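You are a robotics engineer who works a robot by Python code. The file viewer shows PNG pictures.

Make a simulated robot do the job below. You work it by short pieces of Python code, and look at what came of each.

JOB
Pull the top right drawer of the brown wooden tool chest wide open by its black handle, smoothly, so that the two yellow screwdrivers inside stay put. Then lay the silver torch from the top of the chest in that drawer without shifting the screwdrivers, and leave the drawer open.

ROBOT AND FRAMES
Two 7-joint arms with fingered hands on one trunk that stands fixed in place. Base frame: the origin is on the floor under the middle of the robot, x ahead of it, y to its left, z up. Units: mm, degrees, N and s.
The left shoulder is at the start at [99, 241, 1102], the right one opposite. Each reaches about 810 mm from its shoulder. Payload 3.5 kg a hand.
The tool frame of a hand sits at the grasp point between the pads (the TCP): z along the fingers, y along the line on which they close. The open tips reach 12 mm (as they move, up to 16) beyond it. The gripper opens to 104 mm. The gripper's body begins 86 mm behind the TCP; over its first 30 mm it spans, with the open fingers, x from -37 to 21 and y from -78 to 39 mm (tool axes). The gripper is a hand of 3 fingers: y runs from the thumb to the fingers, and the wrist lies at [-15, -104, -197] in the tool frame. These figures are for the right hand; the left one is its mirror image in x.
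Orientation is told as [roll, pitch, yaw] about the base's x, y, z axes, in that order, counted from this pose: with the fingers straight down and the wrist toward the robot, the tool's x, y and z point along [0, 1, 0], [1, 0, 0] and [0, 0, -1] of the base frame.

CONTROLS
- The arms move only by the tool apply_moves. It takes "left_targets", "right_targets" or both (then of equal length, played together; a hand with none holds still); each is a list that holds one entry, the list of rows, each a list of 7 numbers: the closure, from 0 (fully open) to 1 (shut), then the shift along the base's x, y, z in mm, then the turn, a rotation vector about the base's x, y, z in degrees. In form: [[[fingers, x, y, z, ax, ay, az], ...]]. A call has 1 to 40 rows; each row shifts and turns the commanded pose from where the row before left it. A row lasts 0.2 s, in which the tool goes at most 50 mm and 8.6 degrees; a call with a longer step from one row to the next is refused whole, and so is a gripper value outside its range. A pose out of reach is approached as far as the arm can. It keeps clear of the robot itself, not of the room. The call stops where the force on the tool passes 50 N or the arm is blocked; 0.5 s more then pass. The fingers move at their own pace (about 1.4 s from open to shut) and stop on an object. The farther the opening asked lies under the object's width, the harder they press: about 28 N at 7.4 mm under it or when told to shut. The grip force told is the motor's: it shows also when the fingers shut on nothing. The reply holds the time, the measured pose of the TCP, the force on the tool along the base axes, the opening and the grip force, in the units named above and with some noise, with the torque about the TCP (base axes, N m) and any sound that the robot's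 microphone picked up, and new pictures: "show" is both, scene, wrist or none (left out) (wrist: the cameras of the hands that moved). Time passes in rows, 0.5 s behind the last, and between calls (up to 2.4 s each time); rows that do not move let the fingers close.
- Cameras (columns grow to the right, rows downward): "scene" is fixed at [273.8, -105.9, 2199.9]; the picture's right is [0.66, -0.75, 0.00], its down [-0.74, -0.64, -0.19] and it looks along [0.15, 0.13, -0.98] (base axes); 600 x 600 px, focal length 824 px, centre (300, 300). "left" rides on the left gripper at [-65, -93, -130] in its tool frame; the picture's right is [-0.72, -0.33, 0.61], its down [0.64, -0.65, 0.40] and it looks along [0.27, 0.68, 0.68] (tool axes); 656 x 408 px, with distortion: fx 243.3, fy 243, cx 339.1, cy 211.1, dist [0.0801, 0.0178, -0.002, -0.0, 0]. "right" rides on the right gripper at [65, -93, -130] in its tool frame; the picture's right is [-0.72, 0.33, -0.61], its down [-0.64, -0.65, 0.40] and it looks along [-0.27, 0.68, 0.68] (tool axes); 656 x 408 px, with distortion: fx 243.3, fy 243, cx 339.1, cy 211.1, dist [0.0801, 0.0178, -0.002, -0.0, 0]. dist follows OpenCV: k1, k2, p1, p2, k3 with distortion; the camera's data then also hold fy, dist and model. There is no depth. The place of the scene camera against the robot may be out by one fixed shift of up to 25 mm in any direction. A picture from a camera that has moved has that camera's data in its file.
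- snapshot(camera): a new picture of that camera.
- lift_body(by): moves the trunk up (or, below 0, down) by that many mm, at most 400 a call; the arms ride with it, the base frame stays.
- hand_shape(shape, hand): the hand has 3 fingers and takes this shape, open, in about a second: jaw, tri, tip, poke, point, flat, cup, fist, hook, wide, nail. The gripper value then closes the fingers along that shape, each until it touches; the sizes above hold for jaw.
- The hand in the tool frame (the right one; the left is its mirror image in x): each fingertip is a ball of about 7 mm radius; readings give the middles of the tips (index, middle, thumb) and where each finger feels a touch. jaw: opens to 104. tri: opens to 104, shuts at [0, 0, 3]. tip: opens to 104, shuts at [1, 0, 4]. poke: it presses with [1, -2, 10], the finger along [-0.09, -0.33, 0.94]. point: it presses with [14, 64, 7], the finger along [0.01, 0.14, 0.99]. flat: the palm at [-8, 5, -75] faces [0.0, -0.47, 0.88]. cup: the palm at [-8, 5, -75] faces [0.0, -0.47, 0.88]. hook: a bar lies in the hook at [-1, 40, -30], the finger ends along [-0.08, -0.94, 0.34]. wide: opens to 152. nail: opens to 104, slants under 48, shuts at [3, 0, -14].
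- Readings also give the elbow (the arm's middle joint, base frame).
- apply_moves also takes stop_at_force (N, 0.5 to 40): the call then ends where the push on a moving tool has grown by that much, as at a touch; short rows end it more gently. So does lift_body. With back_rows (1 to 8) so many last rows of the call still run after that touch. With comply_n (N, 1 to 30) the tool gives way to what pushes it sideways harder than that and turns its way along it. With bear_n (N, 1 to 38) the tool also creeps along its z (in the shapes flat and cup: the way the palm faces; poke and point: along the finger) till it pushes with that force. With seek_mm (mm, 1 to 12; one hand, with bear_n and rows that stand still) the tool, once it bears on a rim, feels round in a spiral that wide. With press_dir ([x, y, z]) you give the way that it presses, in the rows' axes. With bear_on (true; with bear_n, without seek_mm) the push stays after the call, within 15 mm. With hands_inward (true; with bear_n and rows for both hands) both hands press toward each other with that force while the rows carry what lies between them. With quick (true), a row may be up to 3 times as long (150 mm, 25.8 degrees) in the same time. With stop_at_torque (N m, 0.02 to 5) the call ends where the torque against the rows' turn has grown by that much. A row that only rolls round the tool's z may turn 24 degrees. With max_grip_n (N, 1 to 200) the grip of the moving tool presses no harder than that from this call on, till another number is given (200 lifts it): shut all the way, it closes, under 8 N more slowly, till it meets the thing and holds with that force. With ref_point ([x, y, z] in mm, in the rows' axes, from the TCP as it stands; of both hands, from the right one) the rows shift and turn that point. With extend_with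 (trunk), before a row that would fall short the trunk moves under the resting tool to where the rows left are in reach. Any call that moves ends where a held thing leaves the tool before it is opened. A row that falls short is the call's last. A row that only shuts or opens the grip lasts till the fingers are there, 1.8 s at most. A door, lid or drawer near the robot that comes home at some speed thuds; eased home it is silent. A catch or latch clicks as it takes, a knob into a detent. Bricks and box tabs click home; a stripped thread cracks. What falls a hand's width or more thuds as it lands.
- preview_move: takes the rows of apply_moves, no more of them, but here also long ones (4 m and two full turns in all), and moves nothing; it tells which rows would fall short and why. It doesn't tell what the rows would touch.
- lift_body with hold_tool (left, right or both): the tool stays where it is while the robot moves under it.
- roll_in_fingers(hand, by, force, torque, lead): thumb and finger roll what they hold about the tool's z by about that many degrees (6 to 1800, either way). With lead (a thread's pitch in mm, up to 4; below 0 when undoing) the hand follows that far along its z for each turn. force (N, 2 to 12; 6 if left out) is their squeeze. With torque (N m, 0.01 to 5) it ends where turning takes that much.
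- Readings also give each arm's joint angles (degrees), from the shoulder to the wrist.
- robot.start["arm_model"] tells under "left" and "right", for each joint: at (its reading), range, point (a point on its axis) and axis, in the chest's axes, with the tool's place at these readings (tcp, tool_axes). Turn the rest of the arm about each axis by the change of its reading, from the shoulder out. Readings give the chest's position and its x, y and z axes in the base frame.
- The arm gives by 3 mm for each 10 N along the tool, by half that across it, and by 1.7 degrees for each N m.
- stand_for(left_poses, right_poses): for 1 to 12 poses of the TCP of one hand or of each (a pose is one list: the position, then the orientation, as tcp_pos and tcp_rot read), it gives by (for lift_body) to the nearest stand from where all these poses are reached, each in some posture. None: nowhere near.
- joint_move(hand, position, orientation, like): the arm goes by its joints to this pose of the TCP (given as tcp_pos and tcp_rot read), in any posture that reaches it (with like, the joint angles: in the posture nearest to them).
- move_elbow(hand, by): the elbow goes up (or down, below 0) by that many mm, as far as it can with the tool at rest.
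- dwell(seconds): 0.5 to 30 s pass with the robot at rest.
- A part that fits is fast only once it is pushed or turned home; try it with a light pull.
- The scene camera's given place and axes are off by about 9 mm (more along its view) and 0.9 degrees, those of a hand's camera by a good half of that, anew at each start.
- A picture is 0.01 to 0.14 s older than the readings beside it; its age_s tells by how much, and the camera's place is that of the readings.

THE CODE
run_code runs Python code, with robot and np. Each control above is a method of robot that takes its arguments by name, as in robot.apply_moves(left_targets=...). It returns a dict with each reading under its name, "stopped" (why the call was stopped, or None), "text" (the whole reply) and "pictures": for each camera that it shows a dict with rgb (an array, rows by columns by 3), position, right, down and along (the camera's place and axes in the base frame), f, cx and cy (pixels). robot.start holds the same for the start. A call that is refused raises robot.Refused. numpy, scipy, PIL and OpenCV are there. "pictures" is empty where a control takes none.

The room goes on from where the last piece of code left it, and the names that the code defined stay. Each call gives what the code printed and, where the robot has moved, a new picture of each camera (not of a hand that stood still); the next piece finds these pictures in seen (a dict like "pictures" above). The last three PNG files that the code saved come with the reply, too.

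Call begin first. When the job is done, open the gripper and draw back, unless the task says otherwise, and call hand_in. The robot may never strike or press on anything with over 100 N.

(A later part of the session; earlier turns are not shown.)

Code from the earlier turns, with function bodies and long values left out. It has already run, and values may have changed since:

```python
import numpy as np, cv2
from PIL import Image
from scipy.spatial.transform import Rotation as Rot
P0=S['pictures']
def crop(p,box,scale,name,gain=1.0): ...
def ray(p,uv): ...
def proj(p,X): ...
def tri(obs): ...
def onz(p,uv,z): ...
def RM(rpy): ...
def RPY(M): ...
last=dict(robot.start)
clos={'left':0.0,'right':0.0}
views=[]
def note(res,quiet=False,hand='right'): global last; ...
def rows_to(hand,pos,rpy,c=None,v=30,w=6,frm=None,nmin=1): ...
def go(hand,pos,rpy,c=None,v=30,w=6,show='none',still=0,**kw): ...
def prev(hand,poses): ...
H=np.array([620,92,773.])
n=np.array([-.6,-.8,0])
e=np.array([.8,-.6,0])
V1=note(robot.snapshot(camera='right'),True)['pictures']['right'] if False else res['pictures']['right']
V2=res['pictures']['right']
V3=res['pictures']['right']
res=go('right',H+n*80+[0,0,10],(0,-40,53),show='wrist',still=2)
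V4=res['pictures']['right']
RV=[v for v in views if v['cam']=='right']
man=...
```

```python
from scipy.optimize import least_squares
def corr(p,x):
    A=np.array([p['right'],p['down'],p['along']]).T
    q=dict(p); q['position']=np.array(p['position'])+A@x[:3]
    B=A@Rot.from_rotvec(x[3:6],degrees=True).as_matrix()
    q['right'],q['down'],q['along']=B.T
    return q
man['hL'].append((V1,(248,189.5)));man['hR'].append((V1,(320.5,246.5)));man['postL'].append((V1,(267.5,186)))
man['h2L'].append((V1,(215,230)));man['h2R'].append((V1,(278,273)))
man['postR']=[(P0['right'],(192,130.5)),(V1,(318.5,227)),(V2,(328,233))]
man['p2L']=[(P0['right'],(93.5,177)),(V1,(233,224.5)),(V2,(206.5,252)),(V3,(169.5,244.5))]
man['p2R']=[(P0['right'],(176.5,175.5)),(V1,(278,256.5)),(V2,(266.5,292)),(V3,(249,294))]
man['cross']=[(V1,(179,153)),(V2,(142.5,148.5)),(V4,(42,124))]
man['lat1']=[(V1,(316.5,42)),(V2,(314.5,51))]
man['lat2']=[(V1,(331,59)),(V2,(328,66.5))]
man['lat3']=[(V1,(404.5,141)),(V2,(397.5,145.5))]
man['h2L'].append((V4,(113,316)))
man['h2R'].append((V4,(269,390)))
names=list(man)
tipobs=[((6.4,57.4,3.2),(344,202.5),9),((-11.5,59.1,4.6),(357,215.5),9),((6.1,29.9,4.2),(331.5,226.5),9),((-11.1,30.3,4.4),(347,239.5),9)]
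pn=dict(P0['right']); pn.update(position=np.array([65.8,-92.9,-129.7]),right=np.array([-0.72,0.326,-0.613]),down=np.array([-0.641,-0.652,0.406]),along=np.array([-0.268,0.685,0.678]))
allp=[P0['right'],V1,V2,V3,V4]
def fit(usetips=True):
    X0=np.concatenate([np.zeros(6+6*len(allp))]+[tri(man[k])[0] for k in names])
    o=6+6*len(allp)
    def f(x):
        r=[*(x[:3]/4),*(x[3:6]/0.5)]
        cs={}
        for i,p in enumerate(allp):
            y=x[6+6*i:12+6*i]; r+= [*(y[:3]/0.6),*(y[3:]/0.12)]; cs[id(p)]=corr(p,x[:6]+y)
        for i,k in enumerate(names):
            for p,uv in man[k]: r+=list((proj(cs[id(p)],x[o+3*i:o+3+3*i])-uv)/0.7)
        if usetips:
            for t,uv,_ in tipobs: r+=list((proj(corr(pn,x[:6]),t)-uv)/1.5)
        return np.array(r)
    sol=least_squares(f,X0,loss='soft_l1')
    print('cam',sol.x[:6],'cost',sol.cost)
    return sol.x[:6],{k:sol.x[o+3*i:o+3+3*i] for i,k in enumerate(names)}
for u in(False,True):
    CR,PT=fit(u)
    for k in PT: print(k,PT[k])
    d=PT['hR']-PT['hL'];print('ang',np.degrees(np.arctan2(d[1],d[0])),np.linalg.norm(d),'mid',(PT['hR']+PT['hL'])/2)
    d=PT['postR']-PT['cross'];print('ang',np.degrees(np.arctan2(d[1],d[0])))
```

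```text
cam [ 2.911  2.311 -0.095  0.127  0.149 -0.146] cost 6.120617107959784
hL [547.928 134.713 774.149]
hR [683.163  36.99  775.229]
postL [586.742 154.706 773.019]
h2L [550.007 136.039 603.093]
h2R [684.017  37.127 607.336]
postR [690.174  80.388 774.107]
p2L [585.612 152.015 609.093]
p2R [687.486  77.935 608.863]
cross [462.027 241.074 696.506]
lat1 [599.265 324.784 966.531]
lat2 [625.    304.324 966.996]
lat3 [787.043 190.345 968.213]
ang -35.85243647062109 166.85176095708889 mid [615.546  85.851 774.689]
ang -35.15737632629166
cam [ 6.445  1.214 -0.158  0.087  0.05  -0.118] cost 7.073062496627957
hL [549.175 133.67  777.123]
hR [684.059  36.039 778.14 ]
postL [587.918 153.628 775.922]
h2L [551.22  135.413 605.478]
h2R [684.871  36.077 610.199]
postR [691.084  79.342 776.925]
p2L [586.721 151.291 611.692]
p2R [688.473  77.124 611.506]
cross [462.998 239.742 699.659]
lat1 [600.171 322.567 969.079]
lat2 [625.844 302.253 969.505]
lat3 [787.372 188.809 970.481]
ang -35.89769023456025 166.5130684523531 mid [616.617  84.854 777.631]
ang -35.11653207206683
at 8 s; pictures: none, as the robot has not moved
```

```python
YAW=54.4
n=-np.array([np.cos(np.radians(YAW)),np.sin(np.radians(YAW)),0]); e=np.array([-n[1],n[0],0]); H=np.array([616.3,85.0,777.])
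print(n,e)
def loc(X): X=np.array(X)-H; return np.array([X@e,X@n,X[2]+H[2]])
def W(a,b,z): return np.array([H[0],H[1],0])+a*e+b*n+[0,0,z]
c=lambda p:corr(p,CR)
for k in PT: print(k,loc(PT[k]))
print('corner',loc(tri([(c(P0['right']),(290.5,113)),(P0['left'],(458,104))])[0]))
# top edge as line: planes
def plane(p,a,b):
    o,d1=ray(p,a);_,d2=ray(p,b);m=np.cross(d1,d2);return m/np.linalg.norm(m),o
def edge(obs):
    A=[];b=[]
    for p,uv in obs:
        o,d=ray(c(p),uv); m=np.cross(d,e); m/=np.linalg.norm(m); A.append([m@n,m[2]]); b.append(m@(o-W(0,0,0)))
    return np.linalg.lstsq(np.array(A),np.array(b),rcond=None)[:2]
print('top edge',edge([(P0['right'],(100,74)),(P0['right'],(200,95.5)),(V1,(300,163.5)),(V3,(330,125)),(V4,(370,146))]))
for d in (80,140,200,260,320,370):
    go('right',H+n*d,(0,-35,YAW),c=0.67,v=25); print(last['right_joint angles'],last['right_elbow'],last['chest position'])
```

```text
[-0.582 -0.813 -0.   ] [ 0.813 -0.582  0.   ]
hL [-82.911  -0.499 777.123]
hR [ 83.596   0.367 778.14 ]
postL [-63.028 -39.28  775.922]
h2L [-82.264  -3.106 605.478]
h2R [ 84.234  -0.138 610.199]
postR [ 64.1   -38.933 776.925]
p2L [-62.64  -36.683 611.692]
p2R [ 63.269 -35.609 611.506]
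cross [-214.729  -36.58   699.659]
lat1 [-151.407 -183.777  969.079]
lat2 [-118.708 -182.205  969.505]
lat3 [  78.669 -183.993  970.481]
corner [237.148 -35.53  871.884]
top edge (array([-28.765, 877.563]), array([11.817]))
t 9.0 stop None pos [569.3, 20.9, 777.3] rot [0.1, -35.2, 54.5] F [-0.2, 0.4, -0.1] T [-0.02, -0.02, 0.02] w 33.1 gf 0.0
[62.0, 31.7, -76.9, 93.7, -151.7, 11.8, -151.6] [309.6, -371.5, 929.9] [79.0, -0.1, 1106.7]
t 10.2 stop None pos [534.2, -27.9, 778.3] rot [0.1, -34.9, 54.4] F [0.6, 0.6, 0.1] T [-0.01, 0.05, 0.02] w 32.7 gf 0.1
[57.5, 42.3, -74.9, 104.1, -152.9, 11.3, -151.4] [273.0, -420.9, 936.5] [78.9, -0.1, 1106.7]
t 11.4 stop None pos [500.5, -78.6, 777.2] rot [0.1, -34.9, 54.4] F [-0.6, 0.1, -0.2] T [-0.02, 0.0, -0.01] w 32.4 gf 0.1
[52.6, 53.1, -73.2, 111.9, -153.7, 7.4, -151.4] [235.6, -465.9, 950.8] [79.0, -0.0, 1106.7]
t 12.7 stop None pos [465.2, -125.6, 775.9] rot [-0.4, -35.1, 54.6] F [-0.7, 0.1, 0.2] T [0.02, 0.02, 0.05] w 32.4 gf 0.1
[44.7, 63.3, -69.1, 117.6, -155.5, 1.6, -151.8] [191.9, -495.5, 972.4] [79.1, 0.1, 1106.6]
t 14.0 stop None pos [429.0, -176.5, 777.4] rot [0.2, -35.4, 54.2] F [0.8, -0.2, 0.0] T [-0.03, 0.02, 0.02] w 32.4 gf 0.1
[35.3, 74.1, -64.0, 121.0, -154.9, -7.3, -152.7] [152.8, -523.2, 1010.5] [79.0, -0.0, 1106.7]
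t 15.1 stop None pos [402.0, -214.5, 776.7] rot [-0.5, -34.7, 54.6] F [0.7, 0.4, 0.4] T [0.01, -0.01, 0.04] w 32.4 gf 0.1
[25.6, 82.4, -58.9, 122.3, -149.7, -15.2, -159.0] [129.9, -535.2, 1041.6] [79.2, -0.0, 1106.6]
at 15 s; pictures: scene, right
```

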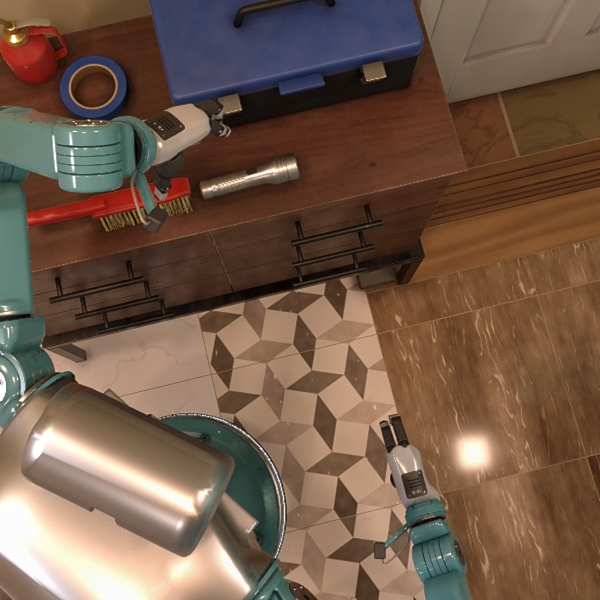

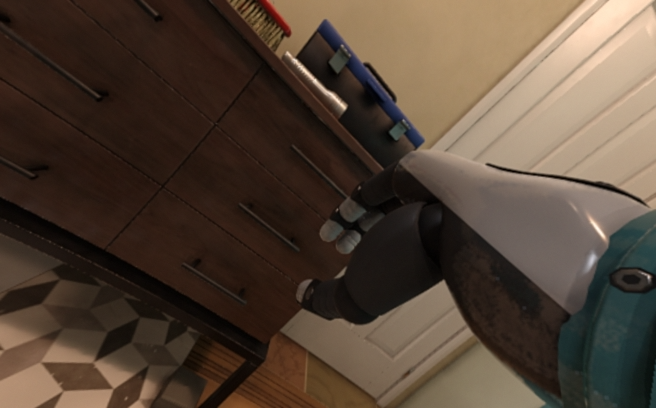

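```python
G=(0,-35,YAW);MG=RM(G);tz=MG[:,2]
go('right',H+n*90+[0,0,20],G,v=35)
res=go('right',H-tz*25,G,v=12,show='wrist',still=2);V5=res['pictures']['right']
print(last['right_joint angles'],last['right_fingertips'])
def overlay(p,pts,box,scale,name,gain=1.8):
    crop(p,box,scale,name,gain);im=np.array(Image.open(name))
    for X in pts:
        u,v=proj(p,X);cv2.circle(im,(int((u-box[0]+.5)*scale),int((v-box[1]+.5)*scale)),3,(0,255,0),-1)
    Image.fromarray(im).save(name)
def tipsW(hand='right'):
    M=RM(last[hand+'_tcp_rot']);return [np.array(last[hand+'_tcp_pos'])+M@np.array(t) for t in last[hand+'_fingertips']]
overlay(c(V5),[PT['hL'],PT['hR'],H,PT['postL'],PT['postR'],*tipsW()],(190,130,420,340),5,'a.png')
```

```text
t 17.9 stop None pos [563.2, 10.9, 797.1] rot [0.2, -34.8, 54.3] F [0.7, -0.5, 0.8] T [-0.01, 0.01, -0.02] w 32.4 gf 0.1
t 20.1 stop None pos [607.0, 73.1, 794.8] rot [0.2, -34.8, 54.3] F [-0.5, -0.1, 0.8] T [0.02, -0.02, -0.02] w 32.4 gf 0.2
[69.8, 21.0, -80.4, 81.8, -145.4, 12.3, -153.1] [[6.4, 23.8, 4.1], [-11.1, 25.0, 4.5], [0.2, -25.6, 3.3]]
at 20 s; pictures: scene, right, a.png
```

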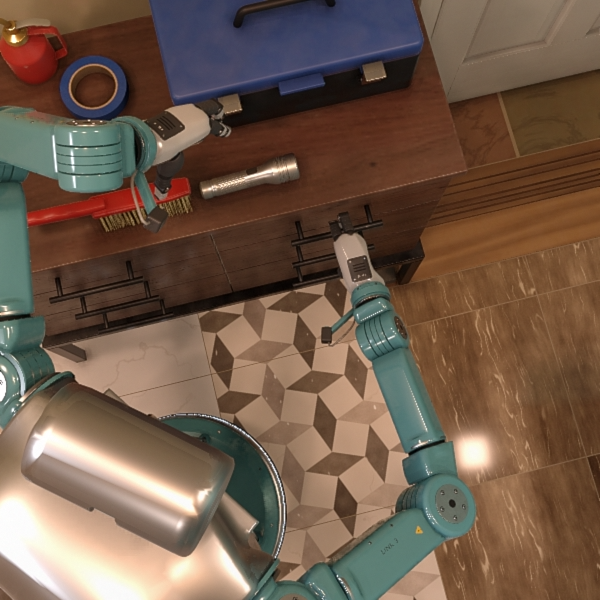

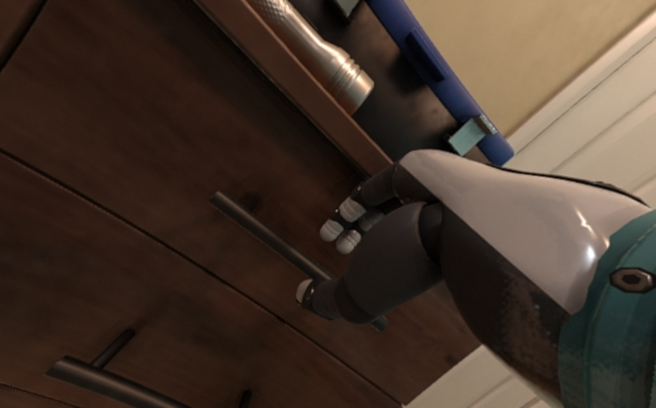

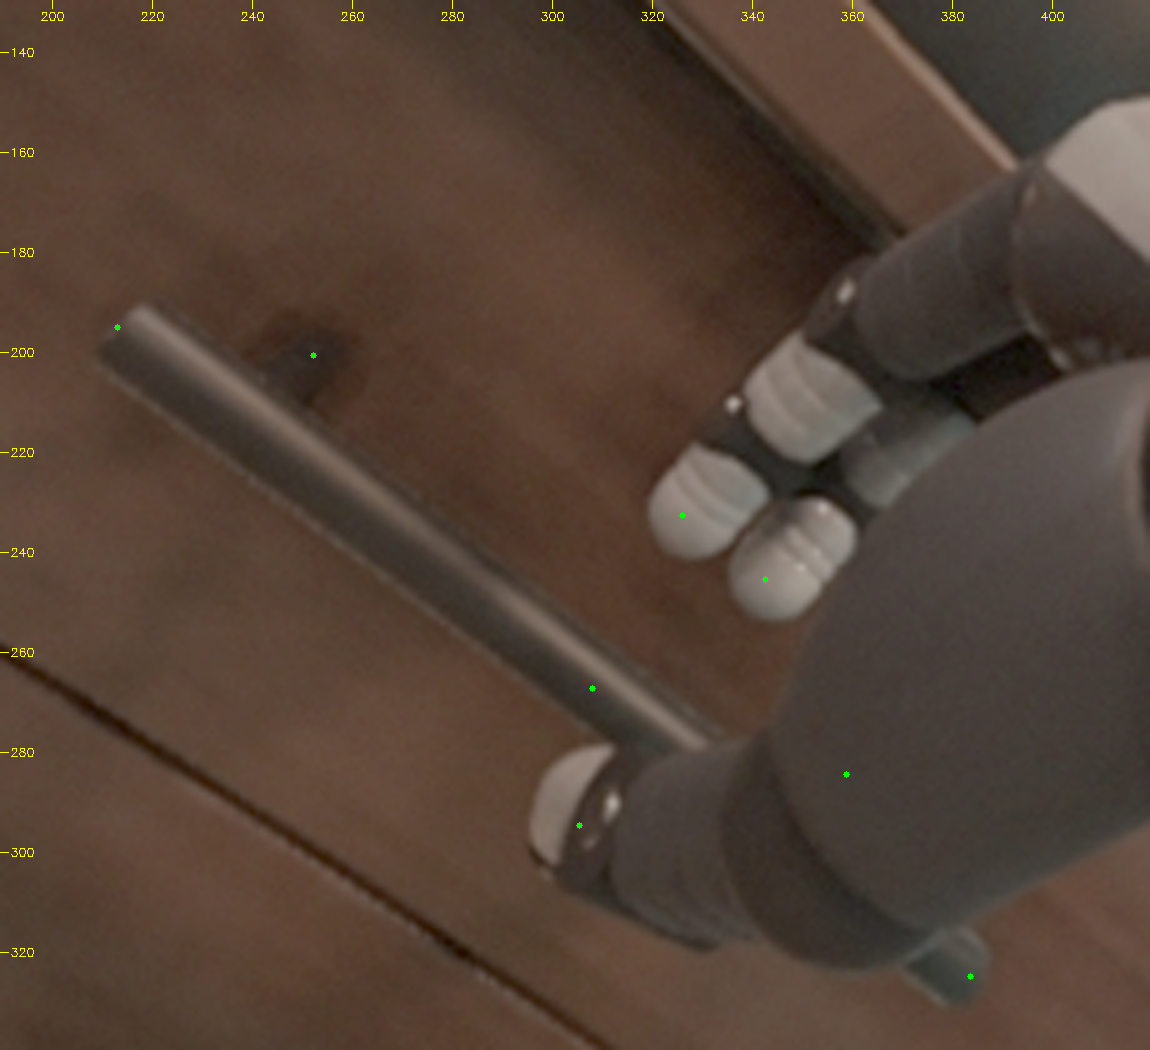

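```python
res=go('right',H+tz*3,G,v=6,stop_at_force=4,show='none',still=2)
if not res['stopped']:
    for cc in (0.78,0.85):
        clos['right']=cc
        note(robot.apply_moves(right_targets=[[[cc,0,0,0,0,0,0]]*3]))
        print(last['right_fingertips'])
    clos['right']=1.0
    res=note(robot.apply_moves(right_targets=[[[1.0,0,0,0,0,0,0]]*4],max_grip_n=10,show='wrist'))
    print(res['text'])
    overlay(c(res['pictures']['right']),[PT['hL'],PT['hR'],H,*tipsW()],(190,130,420,340),5,'a.png')
```

```text
t 21.9 stop None pos [618.2, 86.8, 776.4] rot [0.1, -35.3, 54.3] F [-0.3, -0.6, -0.3] T [-0.01, -0.02, -0.02] w 32.4 gf 0.2
t 22.9 stop None pos [618.1, 86.7, 776.5] rot [0.1, -35.3, 54.3] F [-0.2, -0.9, -0.4] T [0.01, -0.01, 0.01] w 22.6 gf 0.0
[[6.1, 17.5, 3.8], [-11.6, 18.7, 4.0], [-0.1, -18.9, 2.6]]
t 24.5 stop None pos [618.1, 86.7, 776.5] rot [0.1, -35.3, 54.3] F [0.0, 0.0, -0.3] T [0.02, 0.0, -0.04] w 14.4 gf 2.1
   > right_touch: [[6.3, 6.8, 1.6], -, [0.4, -6.0, 0.7]]
[[6.4, 10.5, 2.4], [-11.0, 13.0, 2.4], [0.3, -13.3, 2.3]]
t 25.6 stop None pos [617.9, 86.9, 775.4] rot [0.1, -35.3, 54.3] F [0.0, 0.2, -0.2] T [0.03, 0.02, 0.02] w 11.4 gf 9.8
   > right_touch: [[6.3, 5.2, 0.3], [-10.7, 6.1, -0.6], [-0.1, -5.7, -0.2]]
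clock: 25.6
left_tcp_pos: [469.6, 233.8, 1190.0]
left_tcp_rot: [-0.1, -0.1, 0.0]
left_force: [0.2, -0.1, -0.2]
left_mean force: [-0.11, -0.08, 0.04]
left_wrist_torque: [0.0, 0.02, 0.0]
left_gripper_width: 103.5
left_finger_force: 0.1
left_shape: jaw
left_fingertips: [[-5.4, 57.7, 2.9], [11.1, 59.3, 4.9], [-0.4, -59.0, 2.5]]
left_joint angles: [122.3, 45.9, -53.7, 107.4, 84.7, -115.8, 56.5]
left_elbow: [310.5, 441.9, 1195.4]
right_tcp_pos: [617.9, 86.9, 775.4]
right_tcp_rot: [0.1, -35.3, 54.3]
right_force: [0.0, 0.2, -0.2]
right_mean force: [-0.3, -0.27, -0.25]
right_wrist_torque: [0.03, 0.02, 0.02]
right_gripper_width: 11.4
right_finger_force: 9.8
right_shape: jaw
right_fingertips: [[6.5, 9.7, 2.7], [-11.3, 10.6, 3.0], [-0.1, -11.1, 2.0]]
right_touch: [[6.3, 5.2, 0.3], [-10.7, 6.1, -0.6], [-0.1, -5.7, -0.2]]
right_joint angles: [69.6, 16.8, -82.3, 73.9, -145.2, 7.7, -153.9]
right_elbow: [352.5, -300.1, 941.3]
right joints allow a turn about the tool's z of: [20.0, -70.0]
trunk travel left (down, up): [-200.0, 554.0]
chest position: [79.0, -0.0, 1106.7]
chest axes: [[0.9753, 0.0, -0.2208], [0.0, 1.0, 0.0], [0.2208, 0.0, 0.9753]]
at 26 s; pictures: scene, right, a.png
```

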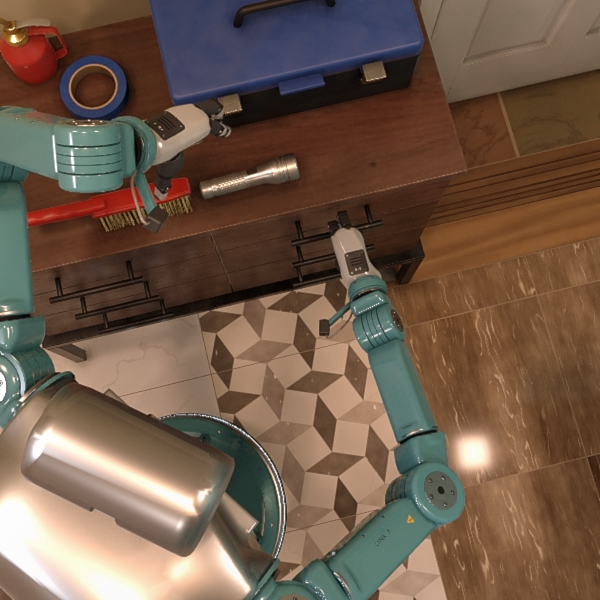

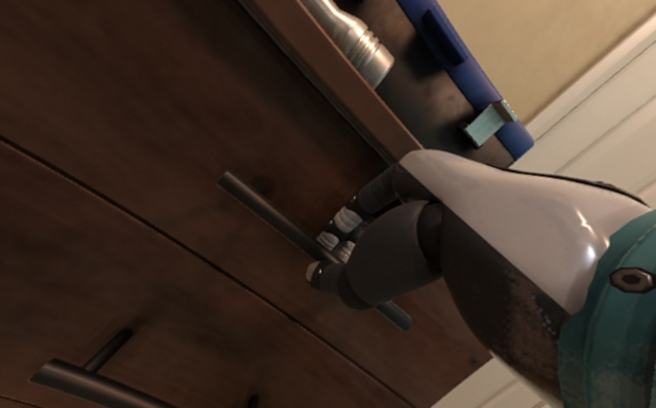

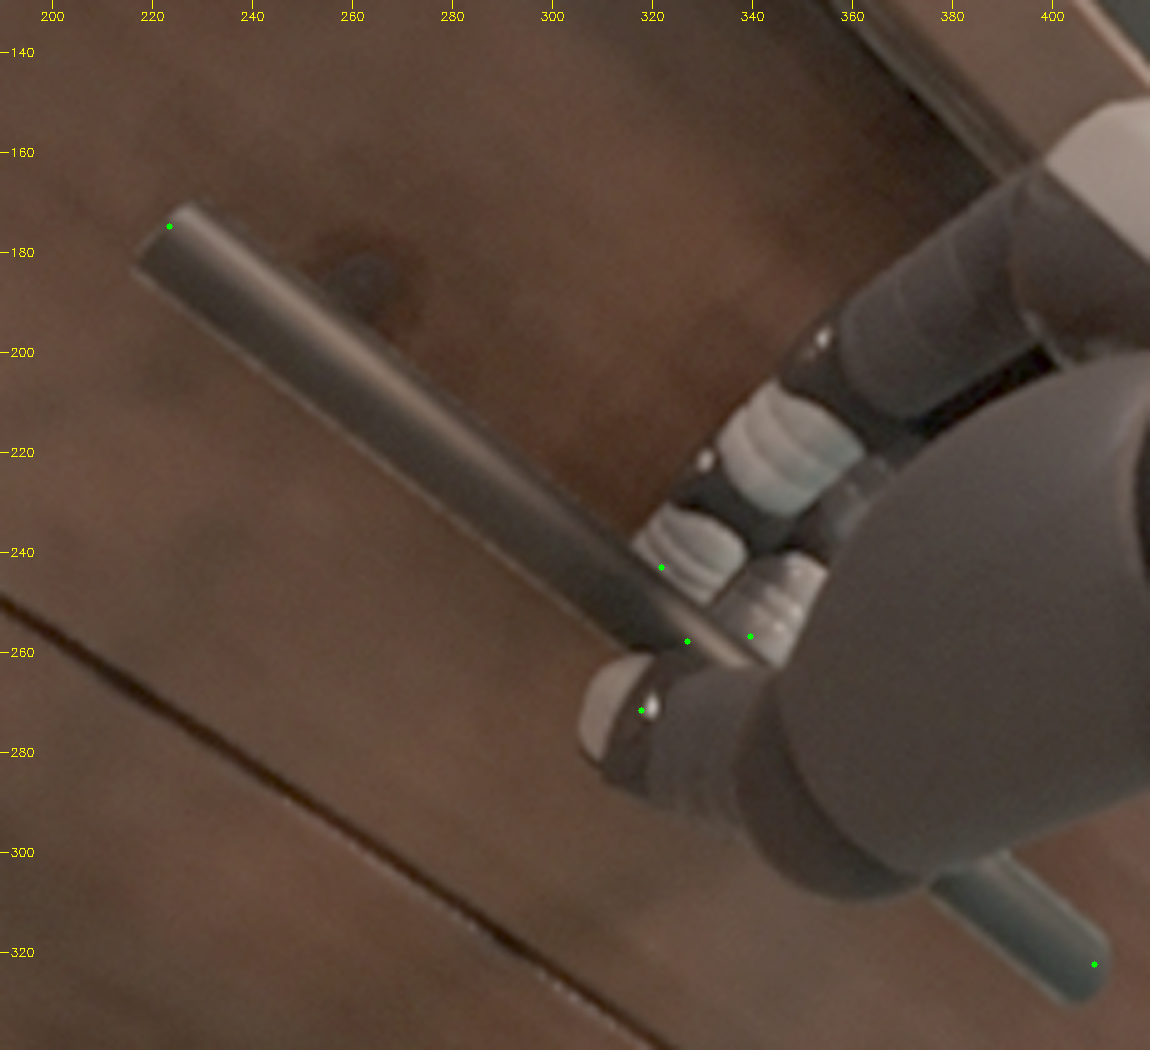

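```python
note(robot.apply_moves(right_targets=[[[0.78,0,0,0,0,0,0]]*2]))
note(robot.apply_moves(right_targets=[[[0.78,*map(float,tz*1.1),0,0,0]]*3+[[0.78,0,0,0,0,0,0]]],stop_at_force=4))
note(robot.apply_moves(right_targets=[[[0.86,0,0,0,0,0,0]]*2]))
note(robot.apply_moves(right_targets=[[[1.0,0,0,0,0,0,0]]*3],max_grip_n=10))
res=note(robot.apply_moves(right_targets=[[[1.0,0,0,0,0,0,0]]*4],max_grip_n=200))
print(res['right_mean force'],res['right_fingertips'])
Pg=np.array(last['right_tcp_pos'])
def pull(steps,d=None,**kw):
    d=n if d is None else d
    res=note(robot.apply_moves(right_targets=[[[1.0,*map(float,d*s),0,0,0] for s in steps]],**kw))
    F=np.array(res.get('right_mean force',res['right_force']));D=np.array(res['right_tcp_pos'])-Pg
    print('   moved e,n,z',np.round([D@e,D@n,D[2]],1),' F e,n,z',np.round([F@e,F@n,F[2]],1),res['right_joint angles'])
    return res
res=pull([0.2,0.4,0.6,0.6,0.6,0.4,0.2,0,0,0])
res=pull([0.2,0.4,0.6,0.6,0.6,0.4,0.2,0,0,0],show='wrist')
```

```text
t 27.1 stop None pos [617.9, 86.8, 775.6] rot [0.1, -35.3, 54.3] F [-0.4, -0.8, 0.1] T [0.0, 0.01, -0.01] w 21.7 gf 0.0
t 28.1 stop None pos [619.4, 87.8, 774.1] rot [0.2, -35.3, 54.4] F [0.4, -0.6, -0.2] T [-0.01, 0.0, -0.01] w 22.0 gf 0.1
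t 29.7 stop None pos [619.3, 87.8, 774.0] rot [0.1, -35.3, 54.3] F [-0.3, -0.4, 0.5] T [-0.06, 0.01, 0.01] w 14.0 gf 0.0
t 31.0 stop None pos [619.8, 88.8, 771.7] rot [0.2, -35.2, 54.3] F [0.2, 2.3, -0.3] T [-0.01, -0.01, 0.01] w 2.3 gf 10.4
   > right_touch: [[5.8, 4.8, -1.7], [-11.7, 3.4, -0.2], [0.7, -5.0, -3.3]]
t 31.9 stop None pos [619.9, 90.5, 769.3] rot [0.2, -35.0, 54.1] F [2.5, 2.8, -2.2] T [0.06, 0.03, -0.05] w 1.6 gf 28.1
   > right_touch: [[5.6, 6.6, -4.6], [-9.6, 6.4, -2.8], [-0.3, -3.8, -4.8]]
[1.37, 2.83, -0.68] [[6.4, 6.5, 4.0], [-10.7, 4.0, 2.5], [0.2, -6.0, 1.3]]
t 34.0 stop None pos [619.7, 87.0, 769.6] rot [0.2, -34.9, 54.1] F [6.8, 7.6, -3.2] T [-0.02, 0.08, -0.06] w 1.7 gf 27.8
   > right_touch: [[5.6, 6.8, -4.2], [-8.8, 5.1, -2.5], [0.8, -2.6, -3.6]]
   moved e,n,z [1.9 3.  0.3]  F e,n,z [ 1.9 -9.6 -2.9] [69.3, 16.3, -82.5, 72.9, -145.3, 7.2, -153.9]
t 36.1 stop None pos [618.5, 86.2, 768.8] rot [0.3, -34.8, 54.2] F [9.9, 10.6, -3.5] T [-0.04, 0.08, -0.05] w 1.6 gf 27.8
   > right_touch: [[5.9, 7.0, -3.9], [-9.2, 5.0, -2.1], [1.5, -2.8, -3.2]]
   moved e,n,z [ 1.4  4.3 -0.5]  F e,n,z [  1.7 -12.9  -3.4] [69.2, 16.6, -82.5, 73.2, -145.3, 7.2, -153.9]
at 36 s; pictures: scene, right
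```

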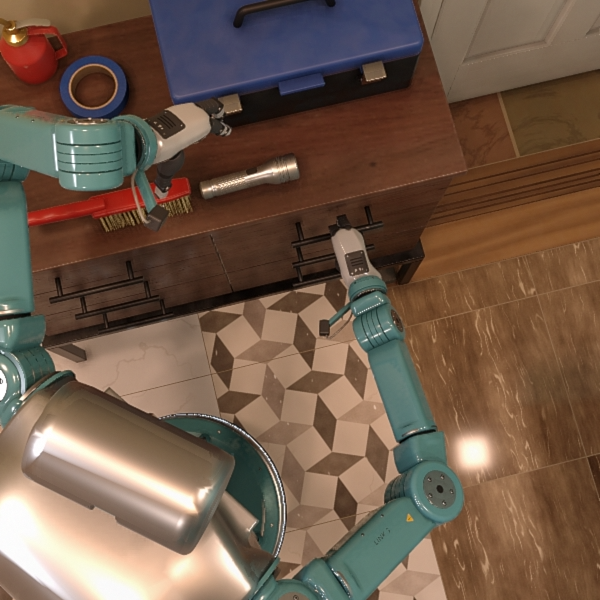

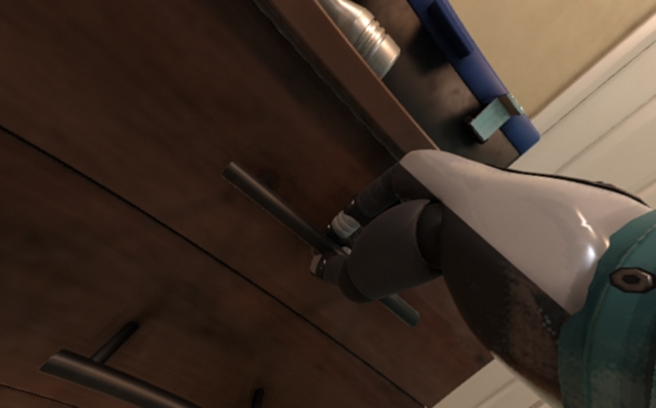

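```python
for i in range(3):
    res=pull([0.15,0.3,0.4,0.4,0.4,0.25,0.1,0,0,0],show='wrist' if i==2 else 'none')
    F=np.array(res['right_mean force'])
    if -F@n>22: break
```

```text
t 38.2 stop None pos [617.4, 84.8, 768.9] rot [0.2, -34.8, 54.2] F [7.5, 10.0, -3.5] T [-0.04, 0.08, -0.08] w 1.6 gf 28.2
   > right_touch: [[6.3, 6.7, -4.7], [-9.4, 5.0, -3.0], [0.8, -3.0, -5.1]]
   moved e,n,z [ 1.3  6.1 -0.4]  F e,n,z [  1.3 -12.4  -3.6] [69.0, 16.9, -82.3, 73.6, -145.4, 7.4, -154.0]
t 40.4 stop None pos [617.1, 81.8, 770.0] rot [0.2, -34.8, 54.2] F [7.0, 8.3, -3.7] T [0.05, 0.06, -0.09] w 0.8 gf 28.1
   > right_touch: [[6.4, 6.8, -4.0], [-11.6, 5.6, -3.1], [0.6, -2.1, -5.4]]
   moved e,n,z [2.8 8.7 0.7]  F e,n,z [  0.5 -11.1  -3.2] [68.7, 17.4, -82.0, 74.4, -145.7, 7.6, -154.0]
t 42.6 stop None pos [614.2, 80.9, 769.4] rot [0.2, -34.8, 54.2] F [5.9, 8.6, -3.9] T [0.02, 0.07, -0.03] w 0.5 gf 28.3
   > right_touch: [[6.5, 6.3, -3.7], [-11.2, 5.1, -3.2], [0.1, -2.1, -4.4]]
   moved e,n,z [ 1.  11.1  0.1]  F e,n,z [  0.1 -10.   -2.9] [68.4, 17.8, -81.8, 75.0, -145.9, 7.8, -154.0]
at 43 s; pictures: scene, right
```

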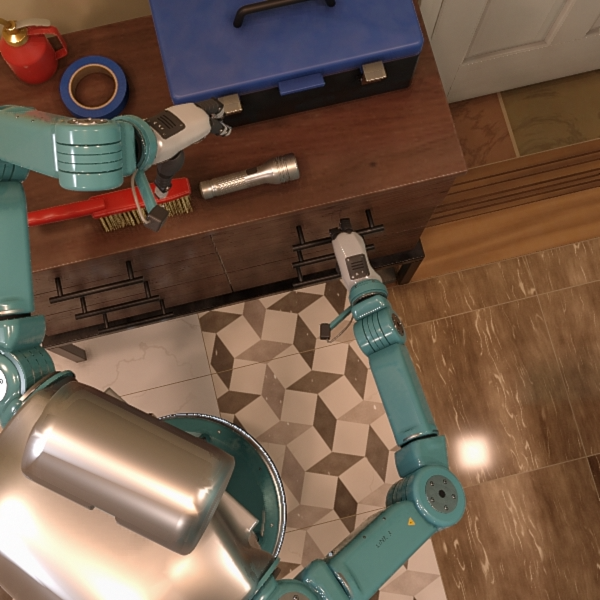

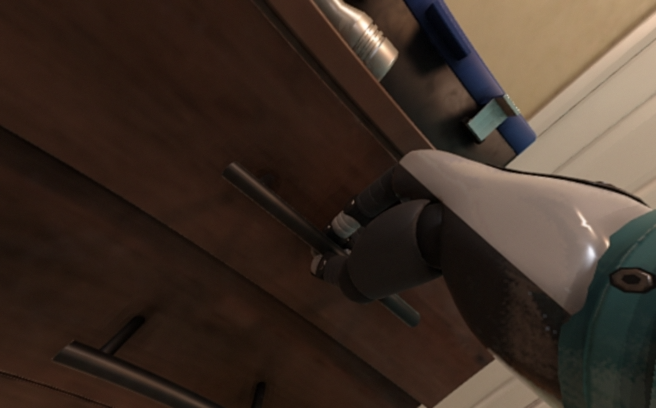

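```python
def prof(dist,vmax,ramp=5):
    N=int(np.ceil(dist/vmax))+ramp
    w=np.array([min(1,np.sin(np.pi/2*min(1,(i+0.7)/(ramp+0.7)))**2,np.sin(np.pi/2*min(1,(N-i-0.3)/(ramp+0.7)))**2) for i in range(N)])
    return list(w/w.sum()*dist)
res=pull(prof(12,0.6,3)+[0,0,0])
res=pull(prof(20,1.0,4)+[0,0,0])
res=pull(prof(40,2.0,5)+[0,0,0],show='wrist')
```

```text
t 47.9 stop None pos [606.2, 69.4, 767.9] rot [0.3, -34.8, 54.0] F [2.6, 4.1, -1.8] T [0.08, 0.05, -0.12] w 0.1 gf 27.7
   > right_touch: [[4.9, 4.9, -4.7], [-12.2, 4.4, -4.6], [0.3, -4.1, -6.1]]
   moved e,n,z [ 1.1 25.1 -1.4]  F e,n,z [ 0.3 -4.2 -2.7] [66.7, 20.5, -80.1, 78.8, -147.2, 9.1, -154.2]
t 53.4 stop None pos [594.0, 53.0, 768.4] rot [0.3, -34.9, 53.9] F [3.7, 1.4, -2.3] T [0.05, 0.06, -0.15] w 1.2 gf 28.0
   > right_touch: [[5.8, 4.7, -4.8], [-8.3, 2.9, -3.0], [-0.1, -4.2, -5.7]]
   moved e,n,z [ 0.8 45.6 -0.9]  F e,n,z [ 2.2 -3.4 -2. ] [64.5, 24.0, -78.4, 83.6, -148.5, 10.3, -154.2]
t 59.1 stop None pos [571.2, 20.3, 769.0] rot [0.2, -34.9, 53.9] F [2.4, 3.4, -3.3] T [0.0, 0.04, -0.1] w 1.0 gf 28.1
   > right_touch: [[6.0, 5.7, -5.6], [-8.2, 2.8, -2.6], [0.4, -4.2, -6.8]]
   moved e,n,z [ 1.3 85.4 -0.3]  F e,n,z [ 0.  -3.9 -3.3] [60.9, 31.3, -76.2, 92.3, -150.2, 11.4, -154.1]
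at 59 s; pictures: scene, right
```

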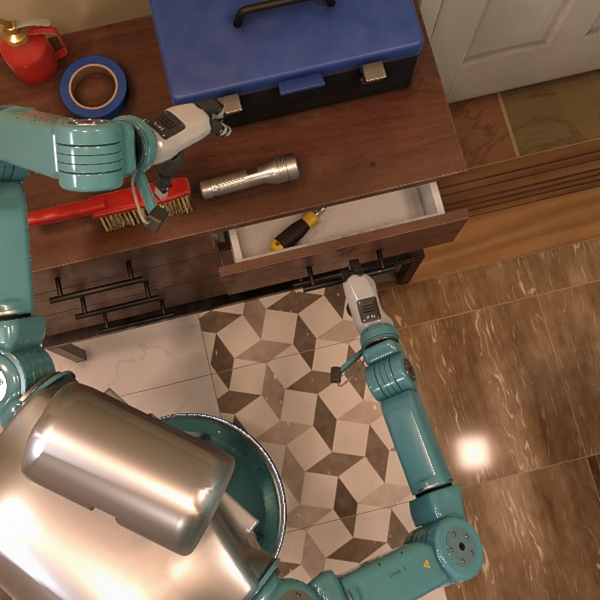

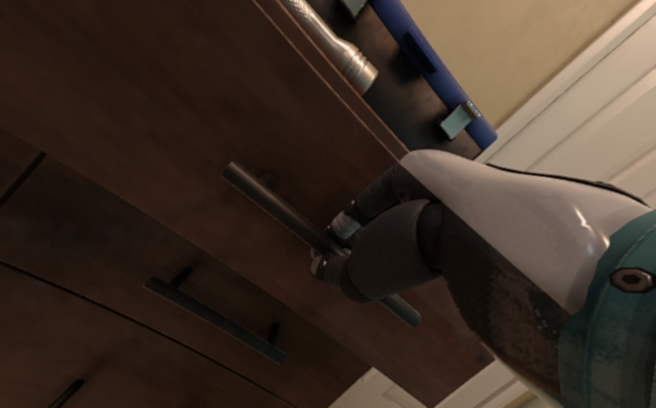

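```python
SC=[(85.4,seen['scene'])]
for i in range(2):
    res=pull(prof(55,2.0,5)+[0,0,0],stop_at_force=7,show='scene')
    SC.append(((np.array(res['right_tcp_pos'])-Pg)@n,res['pictures']['scene']))
    if res['stopped']:break
crop(SC[0][1],(200,160,500,380),3,'a.png',1.3)
crop(SC[-1][1],(200,160,500,380),3,'b.png',1.3)
```

```text
t 66.7 stop None pos [539.0, -25.8, 769.4] rot [0.1, -34.9, 53.9] F [3.7, 1.1, -4.8] T [0.05, 0.06, -0.11] w 0.1 gf 28.4
   > right_touch: [[6.6, 5.7, -5.2], [-10.5, 4.3, -3.5], [0.3, -4.2, -5.8]]
   moved e,n,z [  1.9 141.7   0.1]  F e,n,z [ 3.3 -3.6 -3.8] [55.9, 40.8, -73.6, 102.2, -151.8, 11.0, -153.9]
t 74.1 stop None pos [507.7, -69.4, 768.7] rot [0.1, -34.9, 53.9] F [5.8, 1.4, -4.3] T [0.04, 0.02, -0.15] w 0.2 gf 27.8
   > right_touch: [[7.4, 5.3, -4.8], [-9.9, 2.9, -2.9], [-0.1, -4.7, -6.8]]
   moved e,n,z [  1.9 195.3  -0.6]  F e,n,z [ 2.9 -4.  -4.1] [51.0, 50.4, -71.7, 109.8, -152.8, 8.2, -153.8]
at 74 s; pictures: scene, right, a.png, b.png
```

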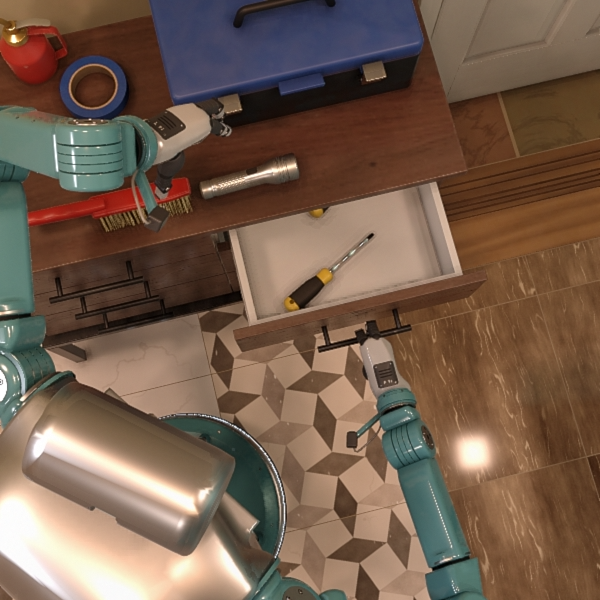

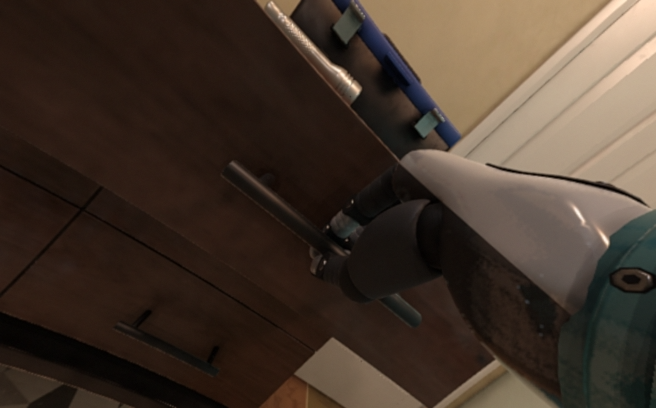

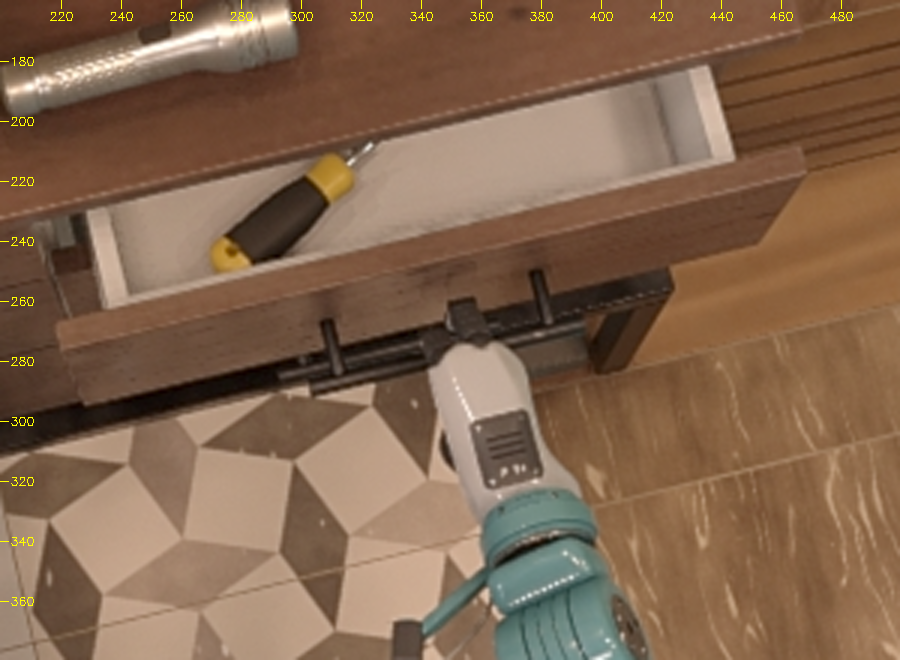

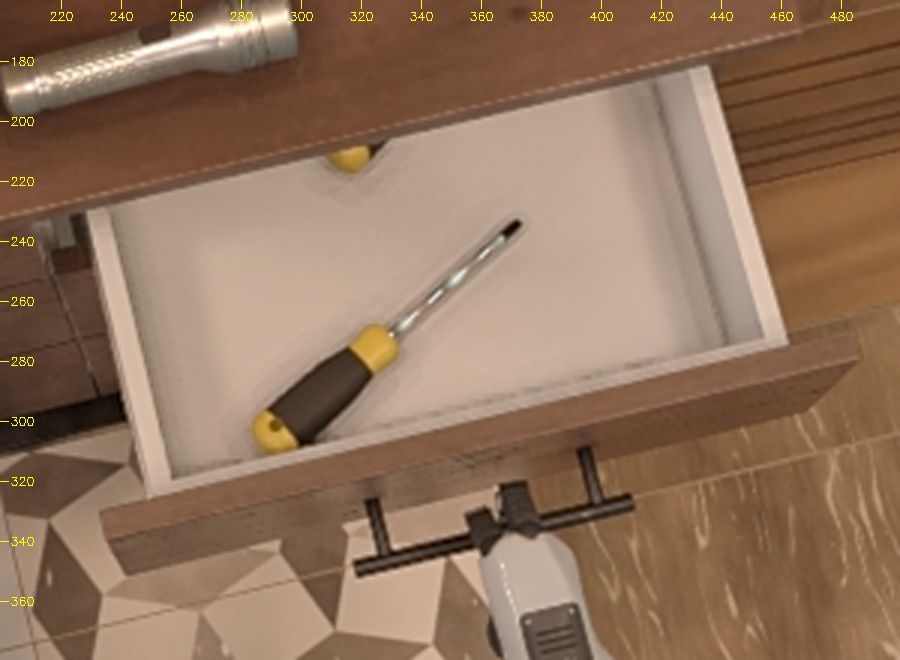

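```python
d2=n+0.012*e+np.array([0,0,-0.012])
for i in range(2):
    res=pull(prof(45,1.6,5)+[0,0,0],d=d2,stop_at_force=5,show='scene')
    SC.append(((np.array(res['right_tcp_pos'])-Pg)@n,res['pictures']['scene']))
    F=np.array(res.get('right_mean force',res['right_force']))
    if res['stopped'] or -F@n>8:break
crop(SC[-1][1],(200,160,520,420),3,'b.png',1.3)
```

```text
t 81.7 stop None pos [480.7, -105.9, 768.4] rot [0.2, -34.8, 54.0] F [4.6, 1.4, -5.3] T [0.01, 0.03, -0.13] w 0.8 gf 28.2
   > right_touch: [[6.7, 5.5, -4.7], [-8.6, 2.8, -3.5], [1.5, -3.8, -6.2]]
   moved e,n,z [  1.1 240.7  -0.9]  F e,n,z [ 2.  -3.8 -5. ] [46.9, 58.3, -70.2, 114.5, -153.2, 4.1, -153.8]
t 89.3 stop None pos [453.5, -143.4, 767.9] rot [0.3, -34.8, 54.0] F [3.0, 2.3, -5.3] T [0.02, 0.04, -0.05] w 0.5 gf 27.7
   > right_touch: [[5.7, 3.3, -5.9], [-11.1, 3.4, -4.3], [-0.5, -3.9, -5.9]]
   moved e,n,z [  0.9 287.   -1.4]  F e,n,z [ 1.6 -4.  -5.5] [41.6, 66.3, -68.1, 118.0, -153.5, -1.4, -154.1]
at 89 s; pictures: scene, right, b.png
```

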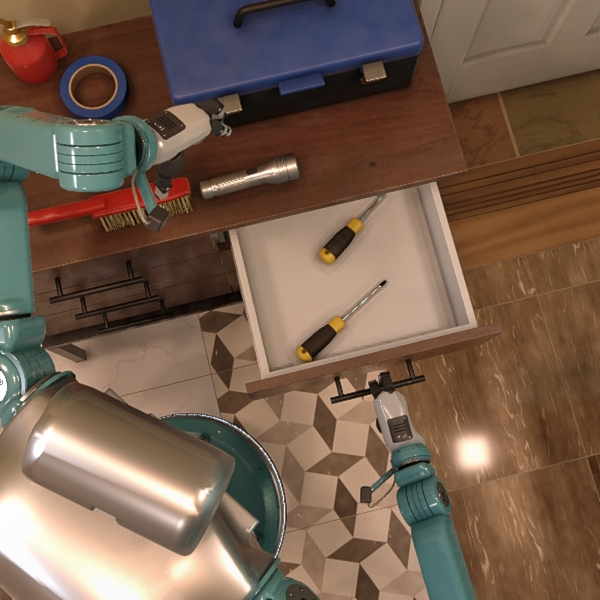

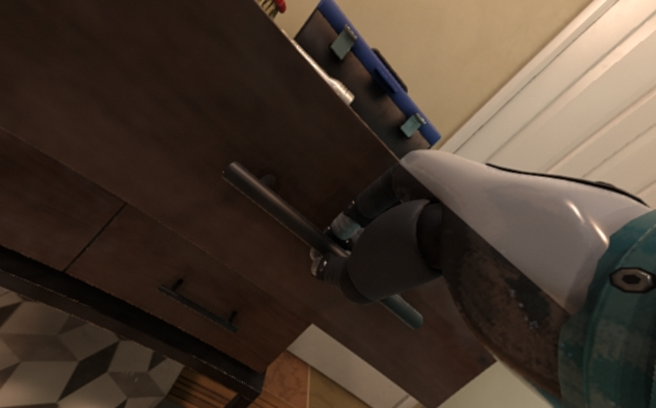

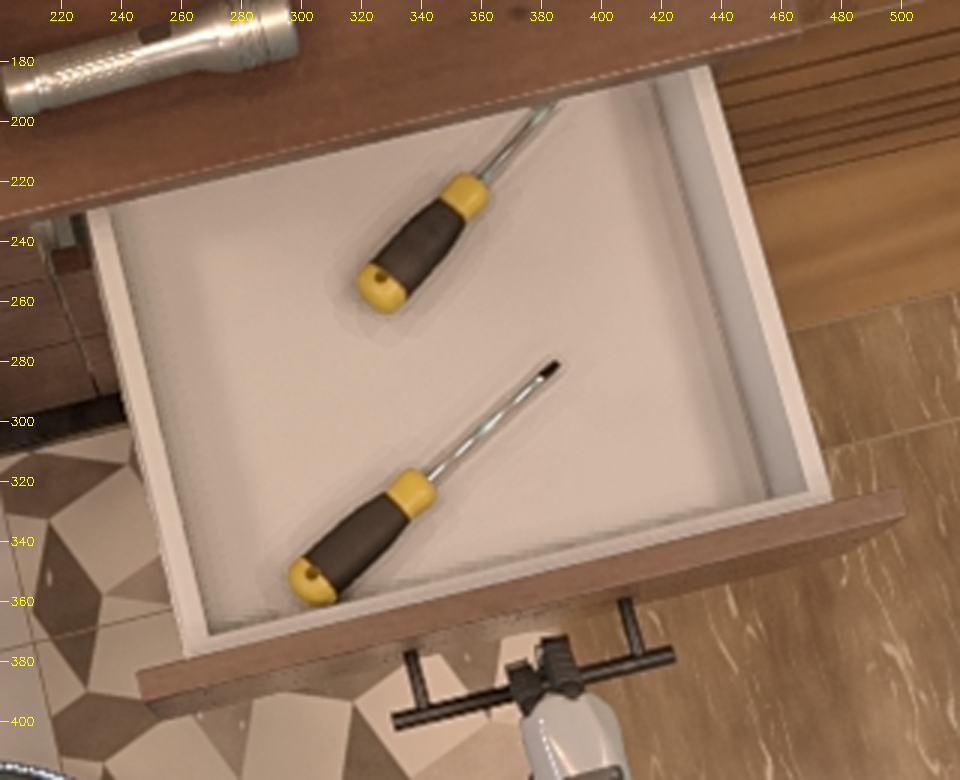

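```python
for i in range(3):
    res=pull(prof(25,1.2,4)+[0,0,0],d=d2,stop_at_force=4,show='scene')
    SC.append(((np.array(res['right_tcp_pos'])-Pg)@n,res['pictures']['scene']))
    F=np.array(res.get('right_mean force',res['right_force']))
    if res['stopped'] or -F@n>7:break
crop(SC[-1][1],(200,160,540,460),3,'b.png',1.3)
```

```text
t 93.2 stop stopped in row 17 (right hand): the force on the tool changed by as much as was asked; the commanded pose now lies on the row's line, as far along as the tool got pos [445.7, -155.5, 766.4] rot [0.5, -34.9, 53.8] F [1.8, 3.3, -0.7] T [0.0, 0.07, -0.05] w 0.5 gf 27.7
   > right_touch: [[5.2, 2.7, -5.2], -, [0.3, -3.3, -5.3]]
   moved e,n,z [  1.6 301.4  -2.9]  F e,n,z [-0.5 -3.7 -0.7] [39.5, 68.6, -67.2, 118.4, -153.4, -3.7, -154.3]
at 93 s; pictures: scene, right, b.png
```

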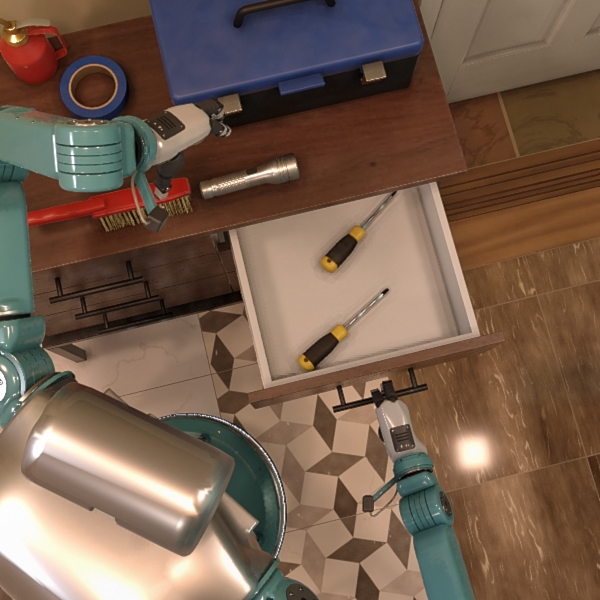

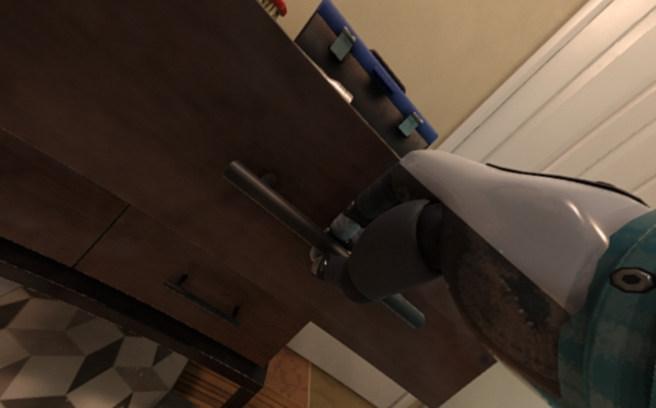

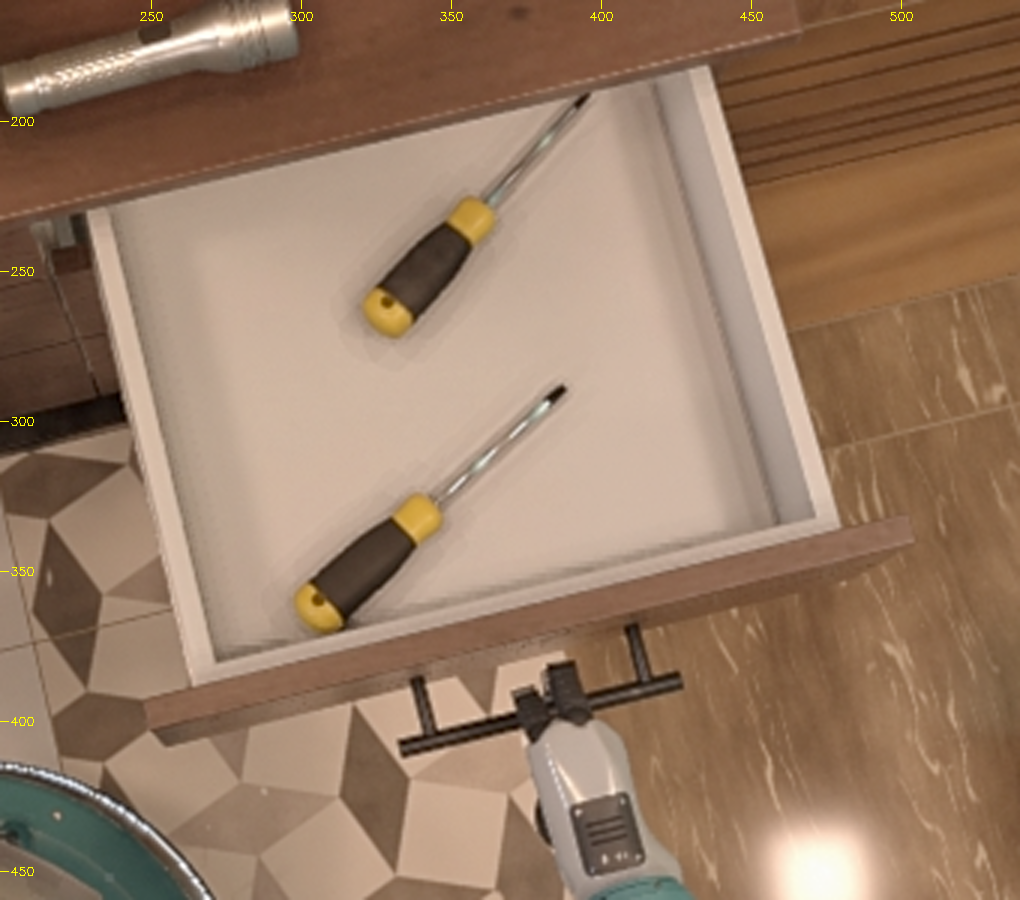

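```python
for i in range(4):
    res=pull([0.2,0.5,0.6,0.6,0.6,0.4,0.1,0,0,0],d=d2)
    F=np.array(res.get('right_mean force',res['right_force']))
    if res['stopped'] or -F@n>8:break
```

```text
t 95.3 stop None pos [445.4, -155.9, 766.3] rot [0.6, -34.7, 53.8] F [6.4, 8.5, -0.2] T [-0.05, 0.08, -0.06] w 0.5 gf 28.3
   > right_touch: [[5.2, 4.0, -5.8], [-9.1, 1.4, -3.6], [0.5, -3.7, -5.2]]
   moved e,n,z [  1.5 301.9  -3. ]  F e,n,z [  0.2 -10.6   0.3] [39.4, 68.8, -67.2, 118.5, -153.4, -3.9, -154.3]
at 95 s; pictures: scene
```

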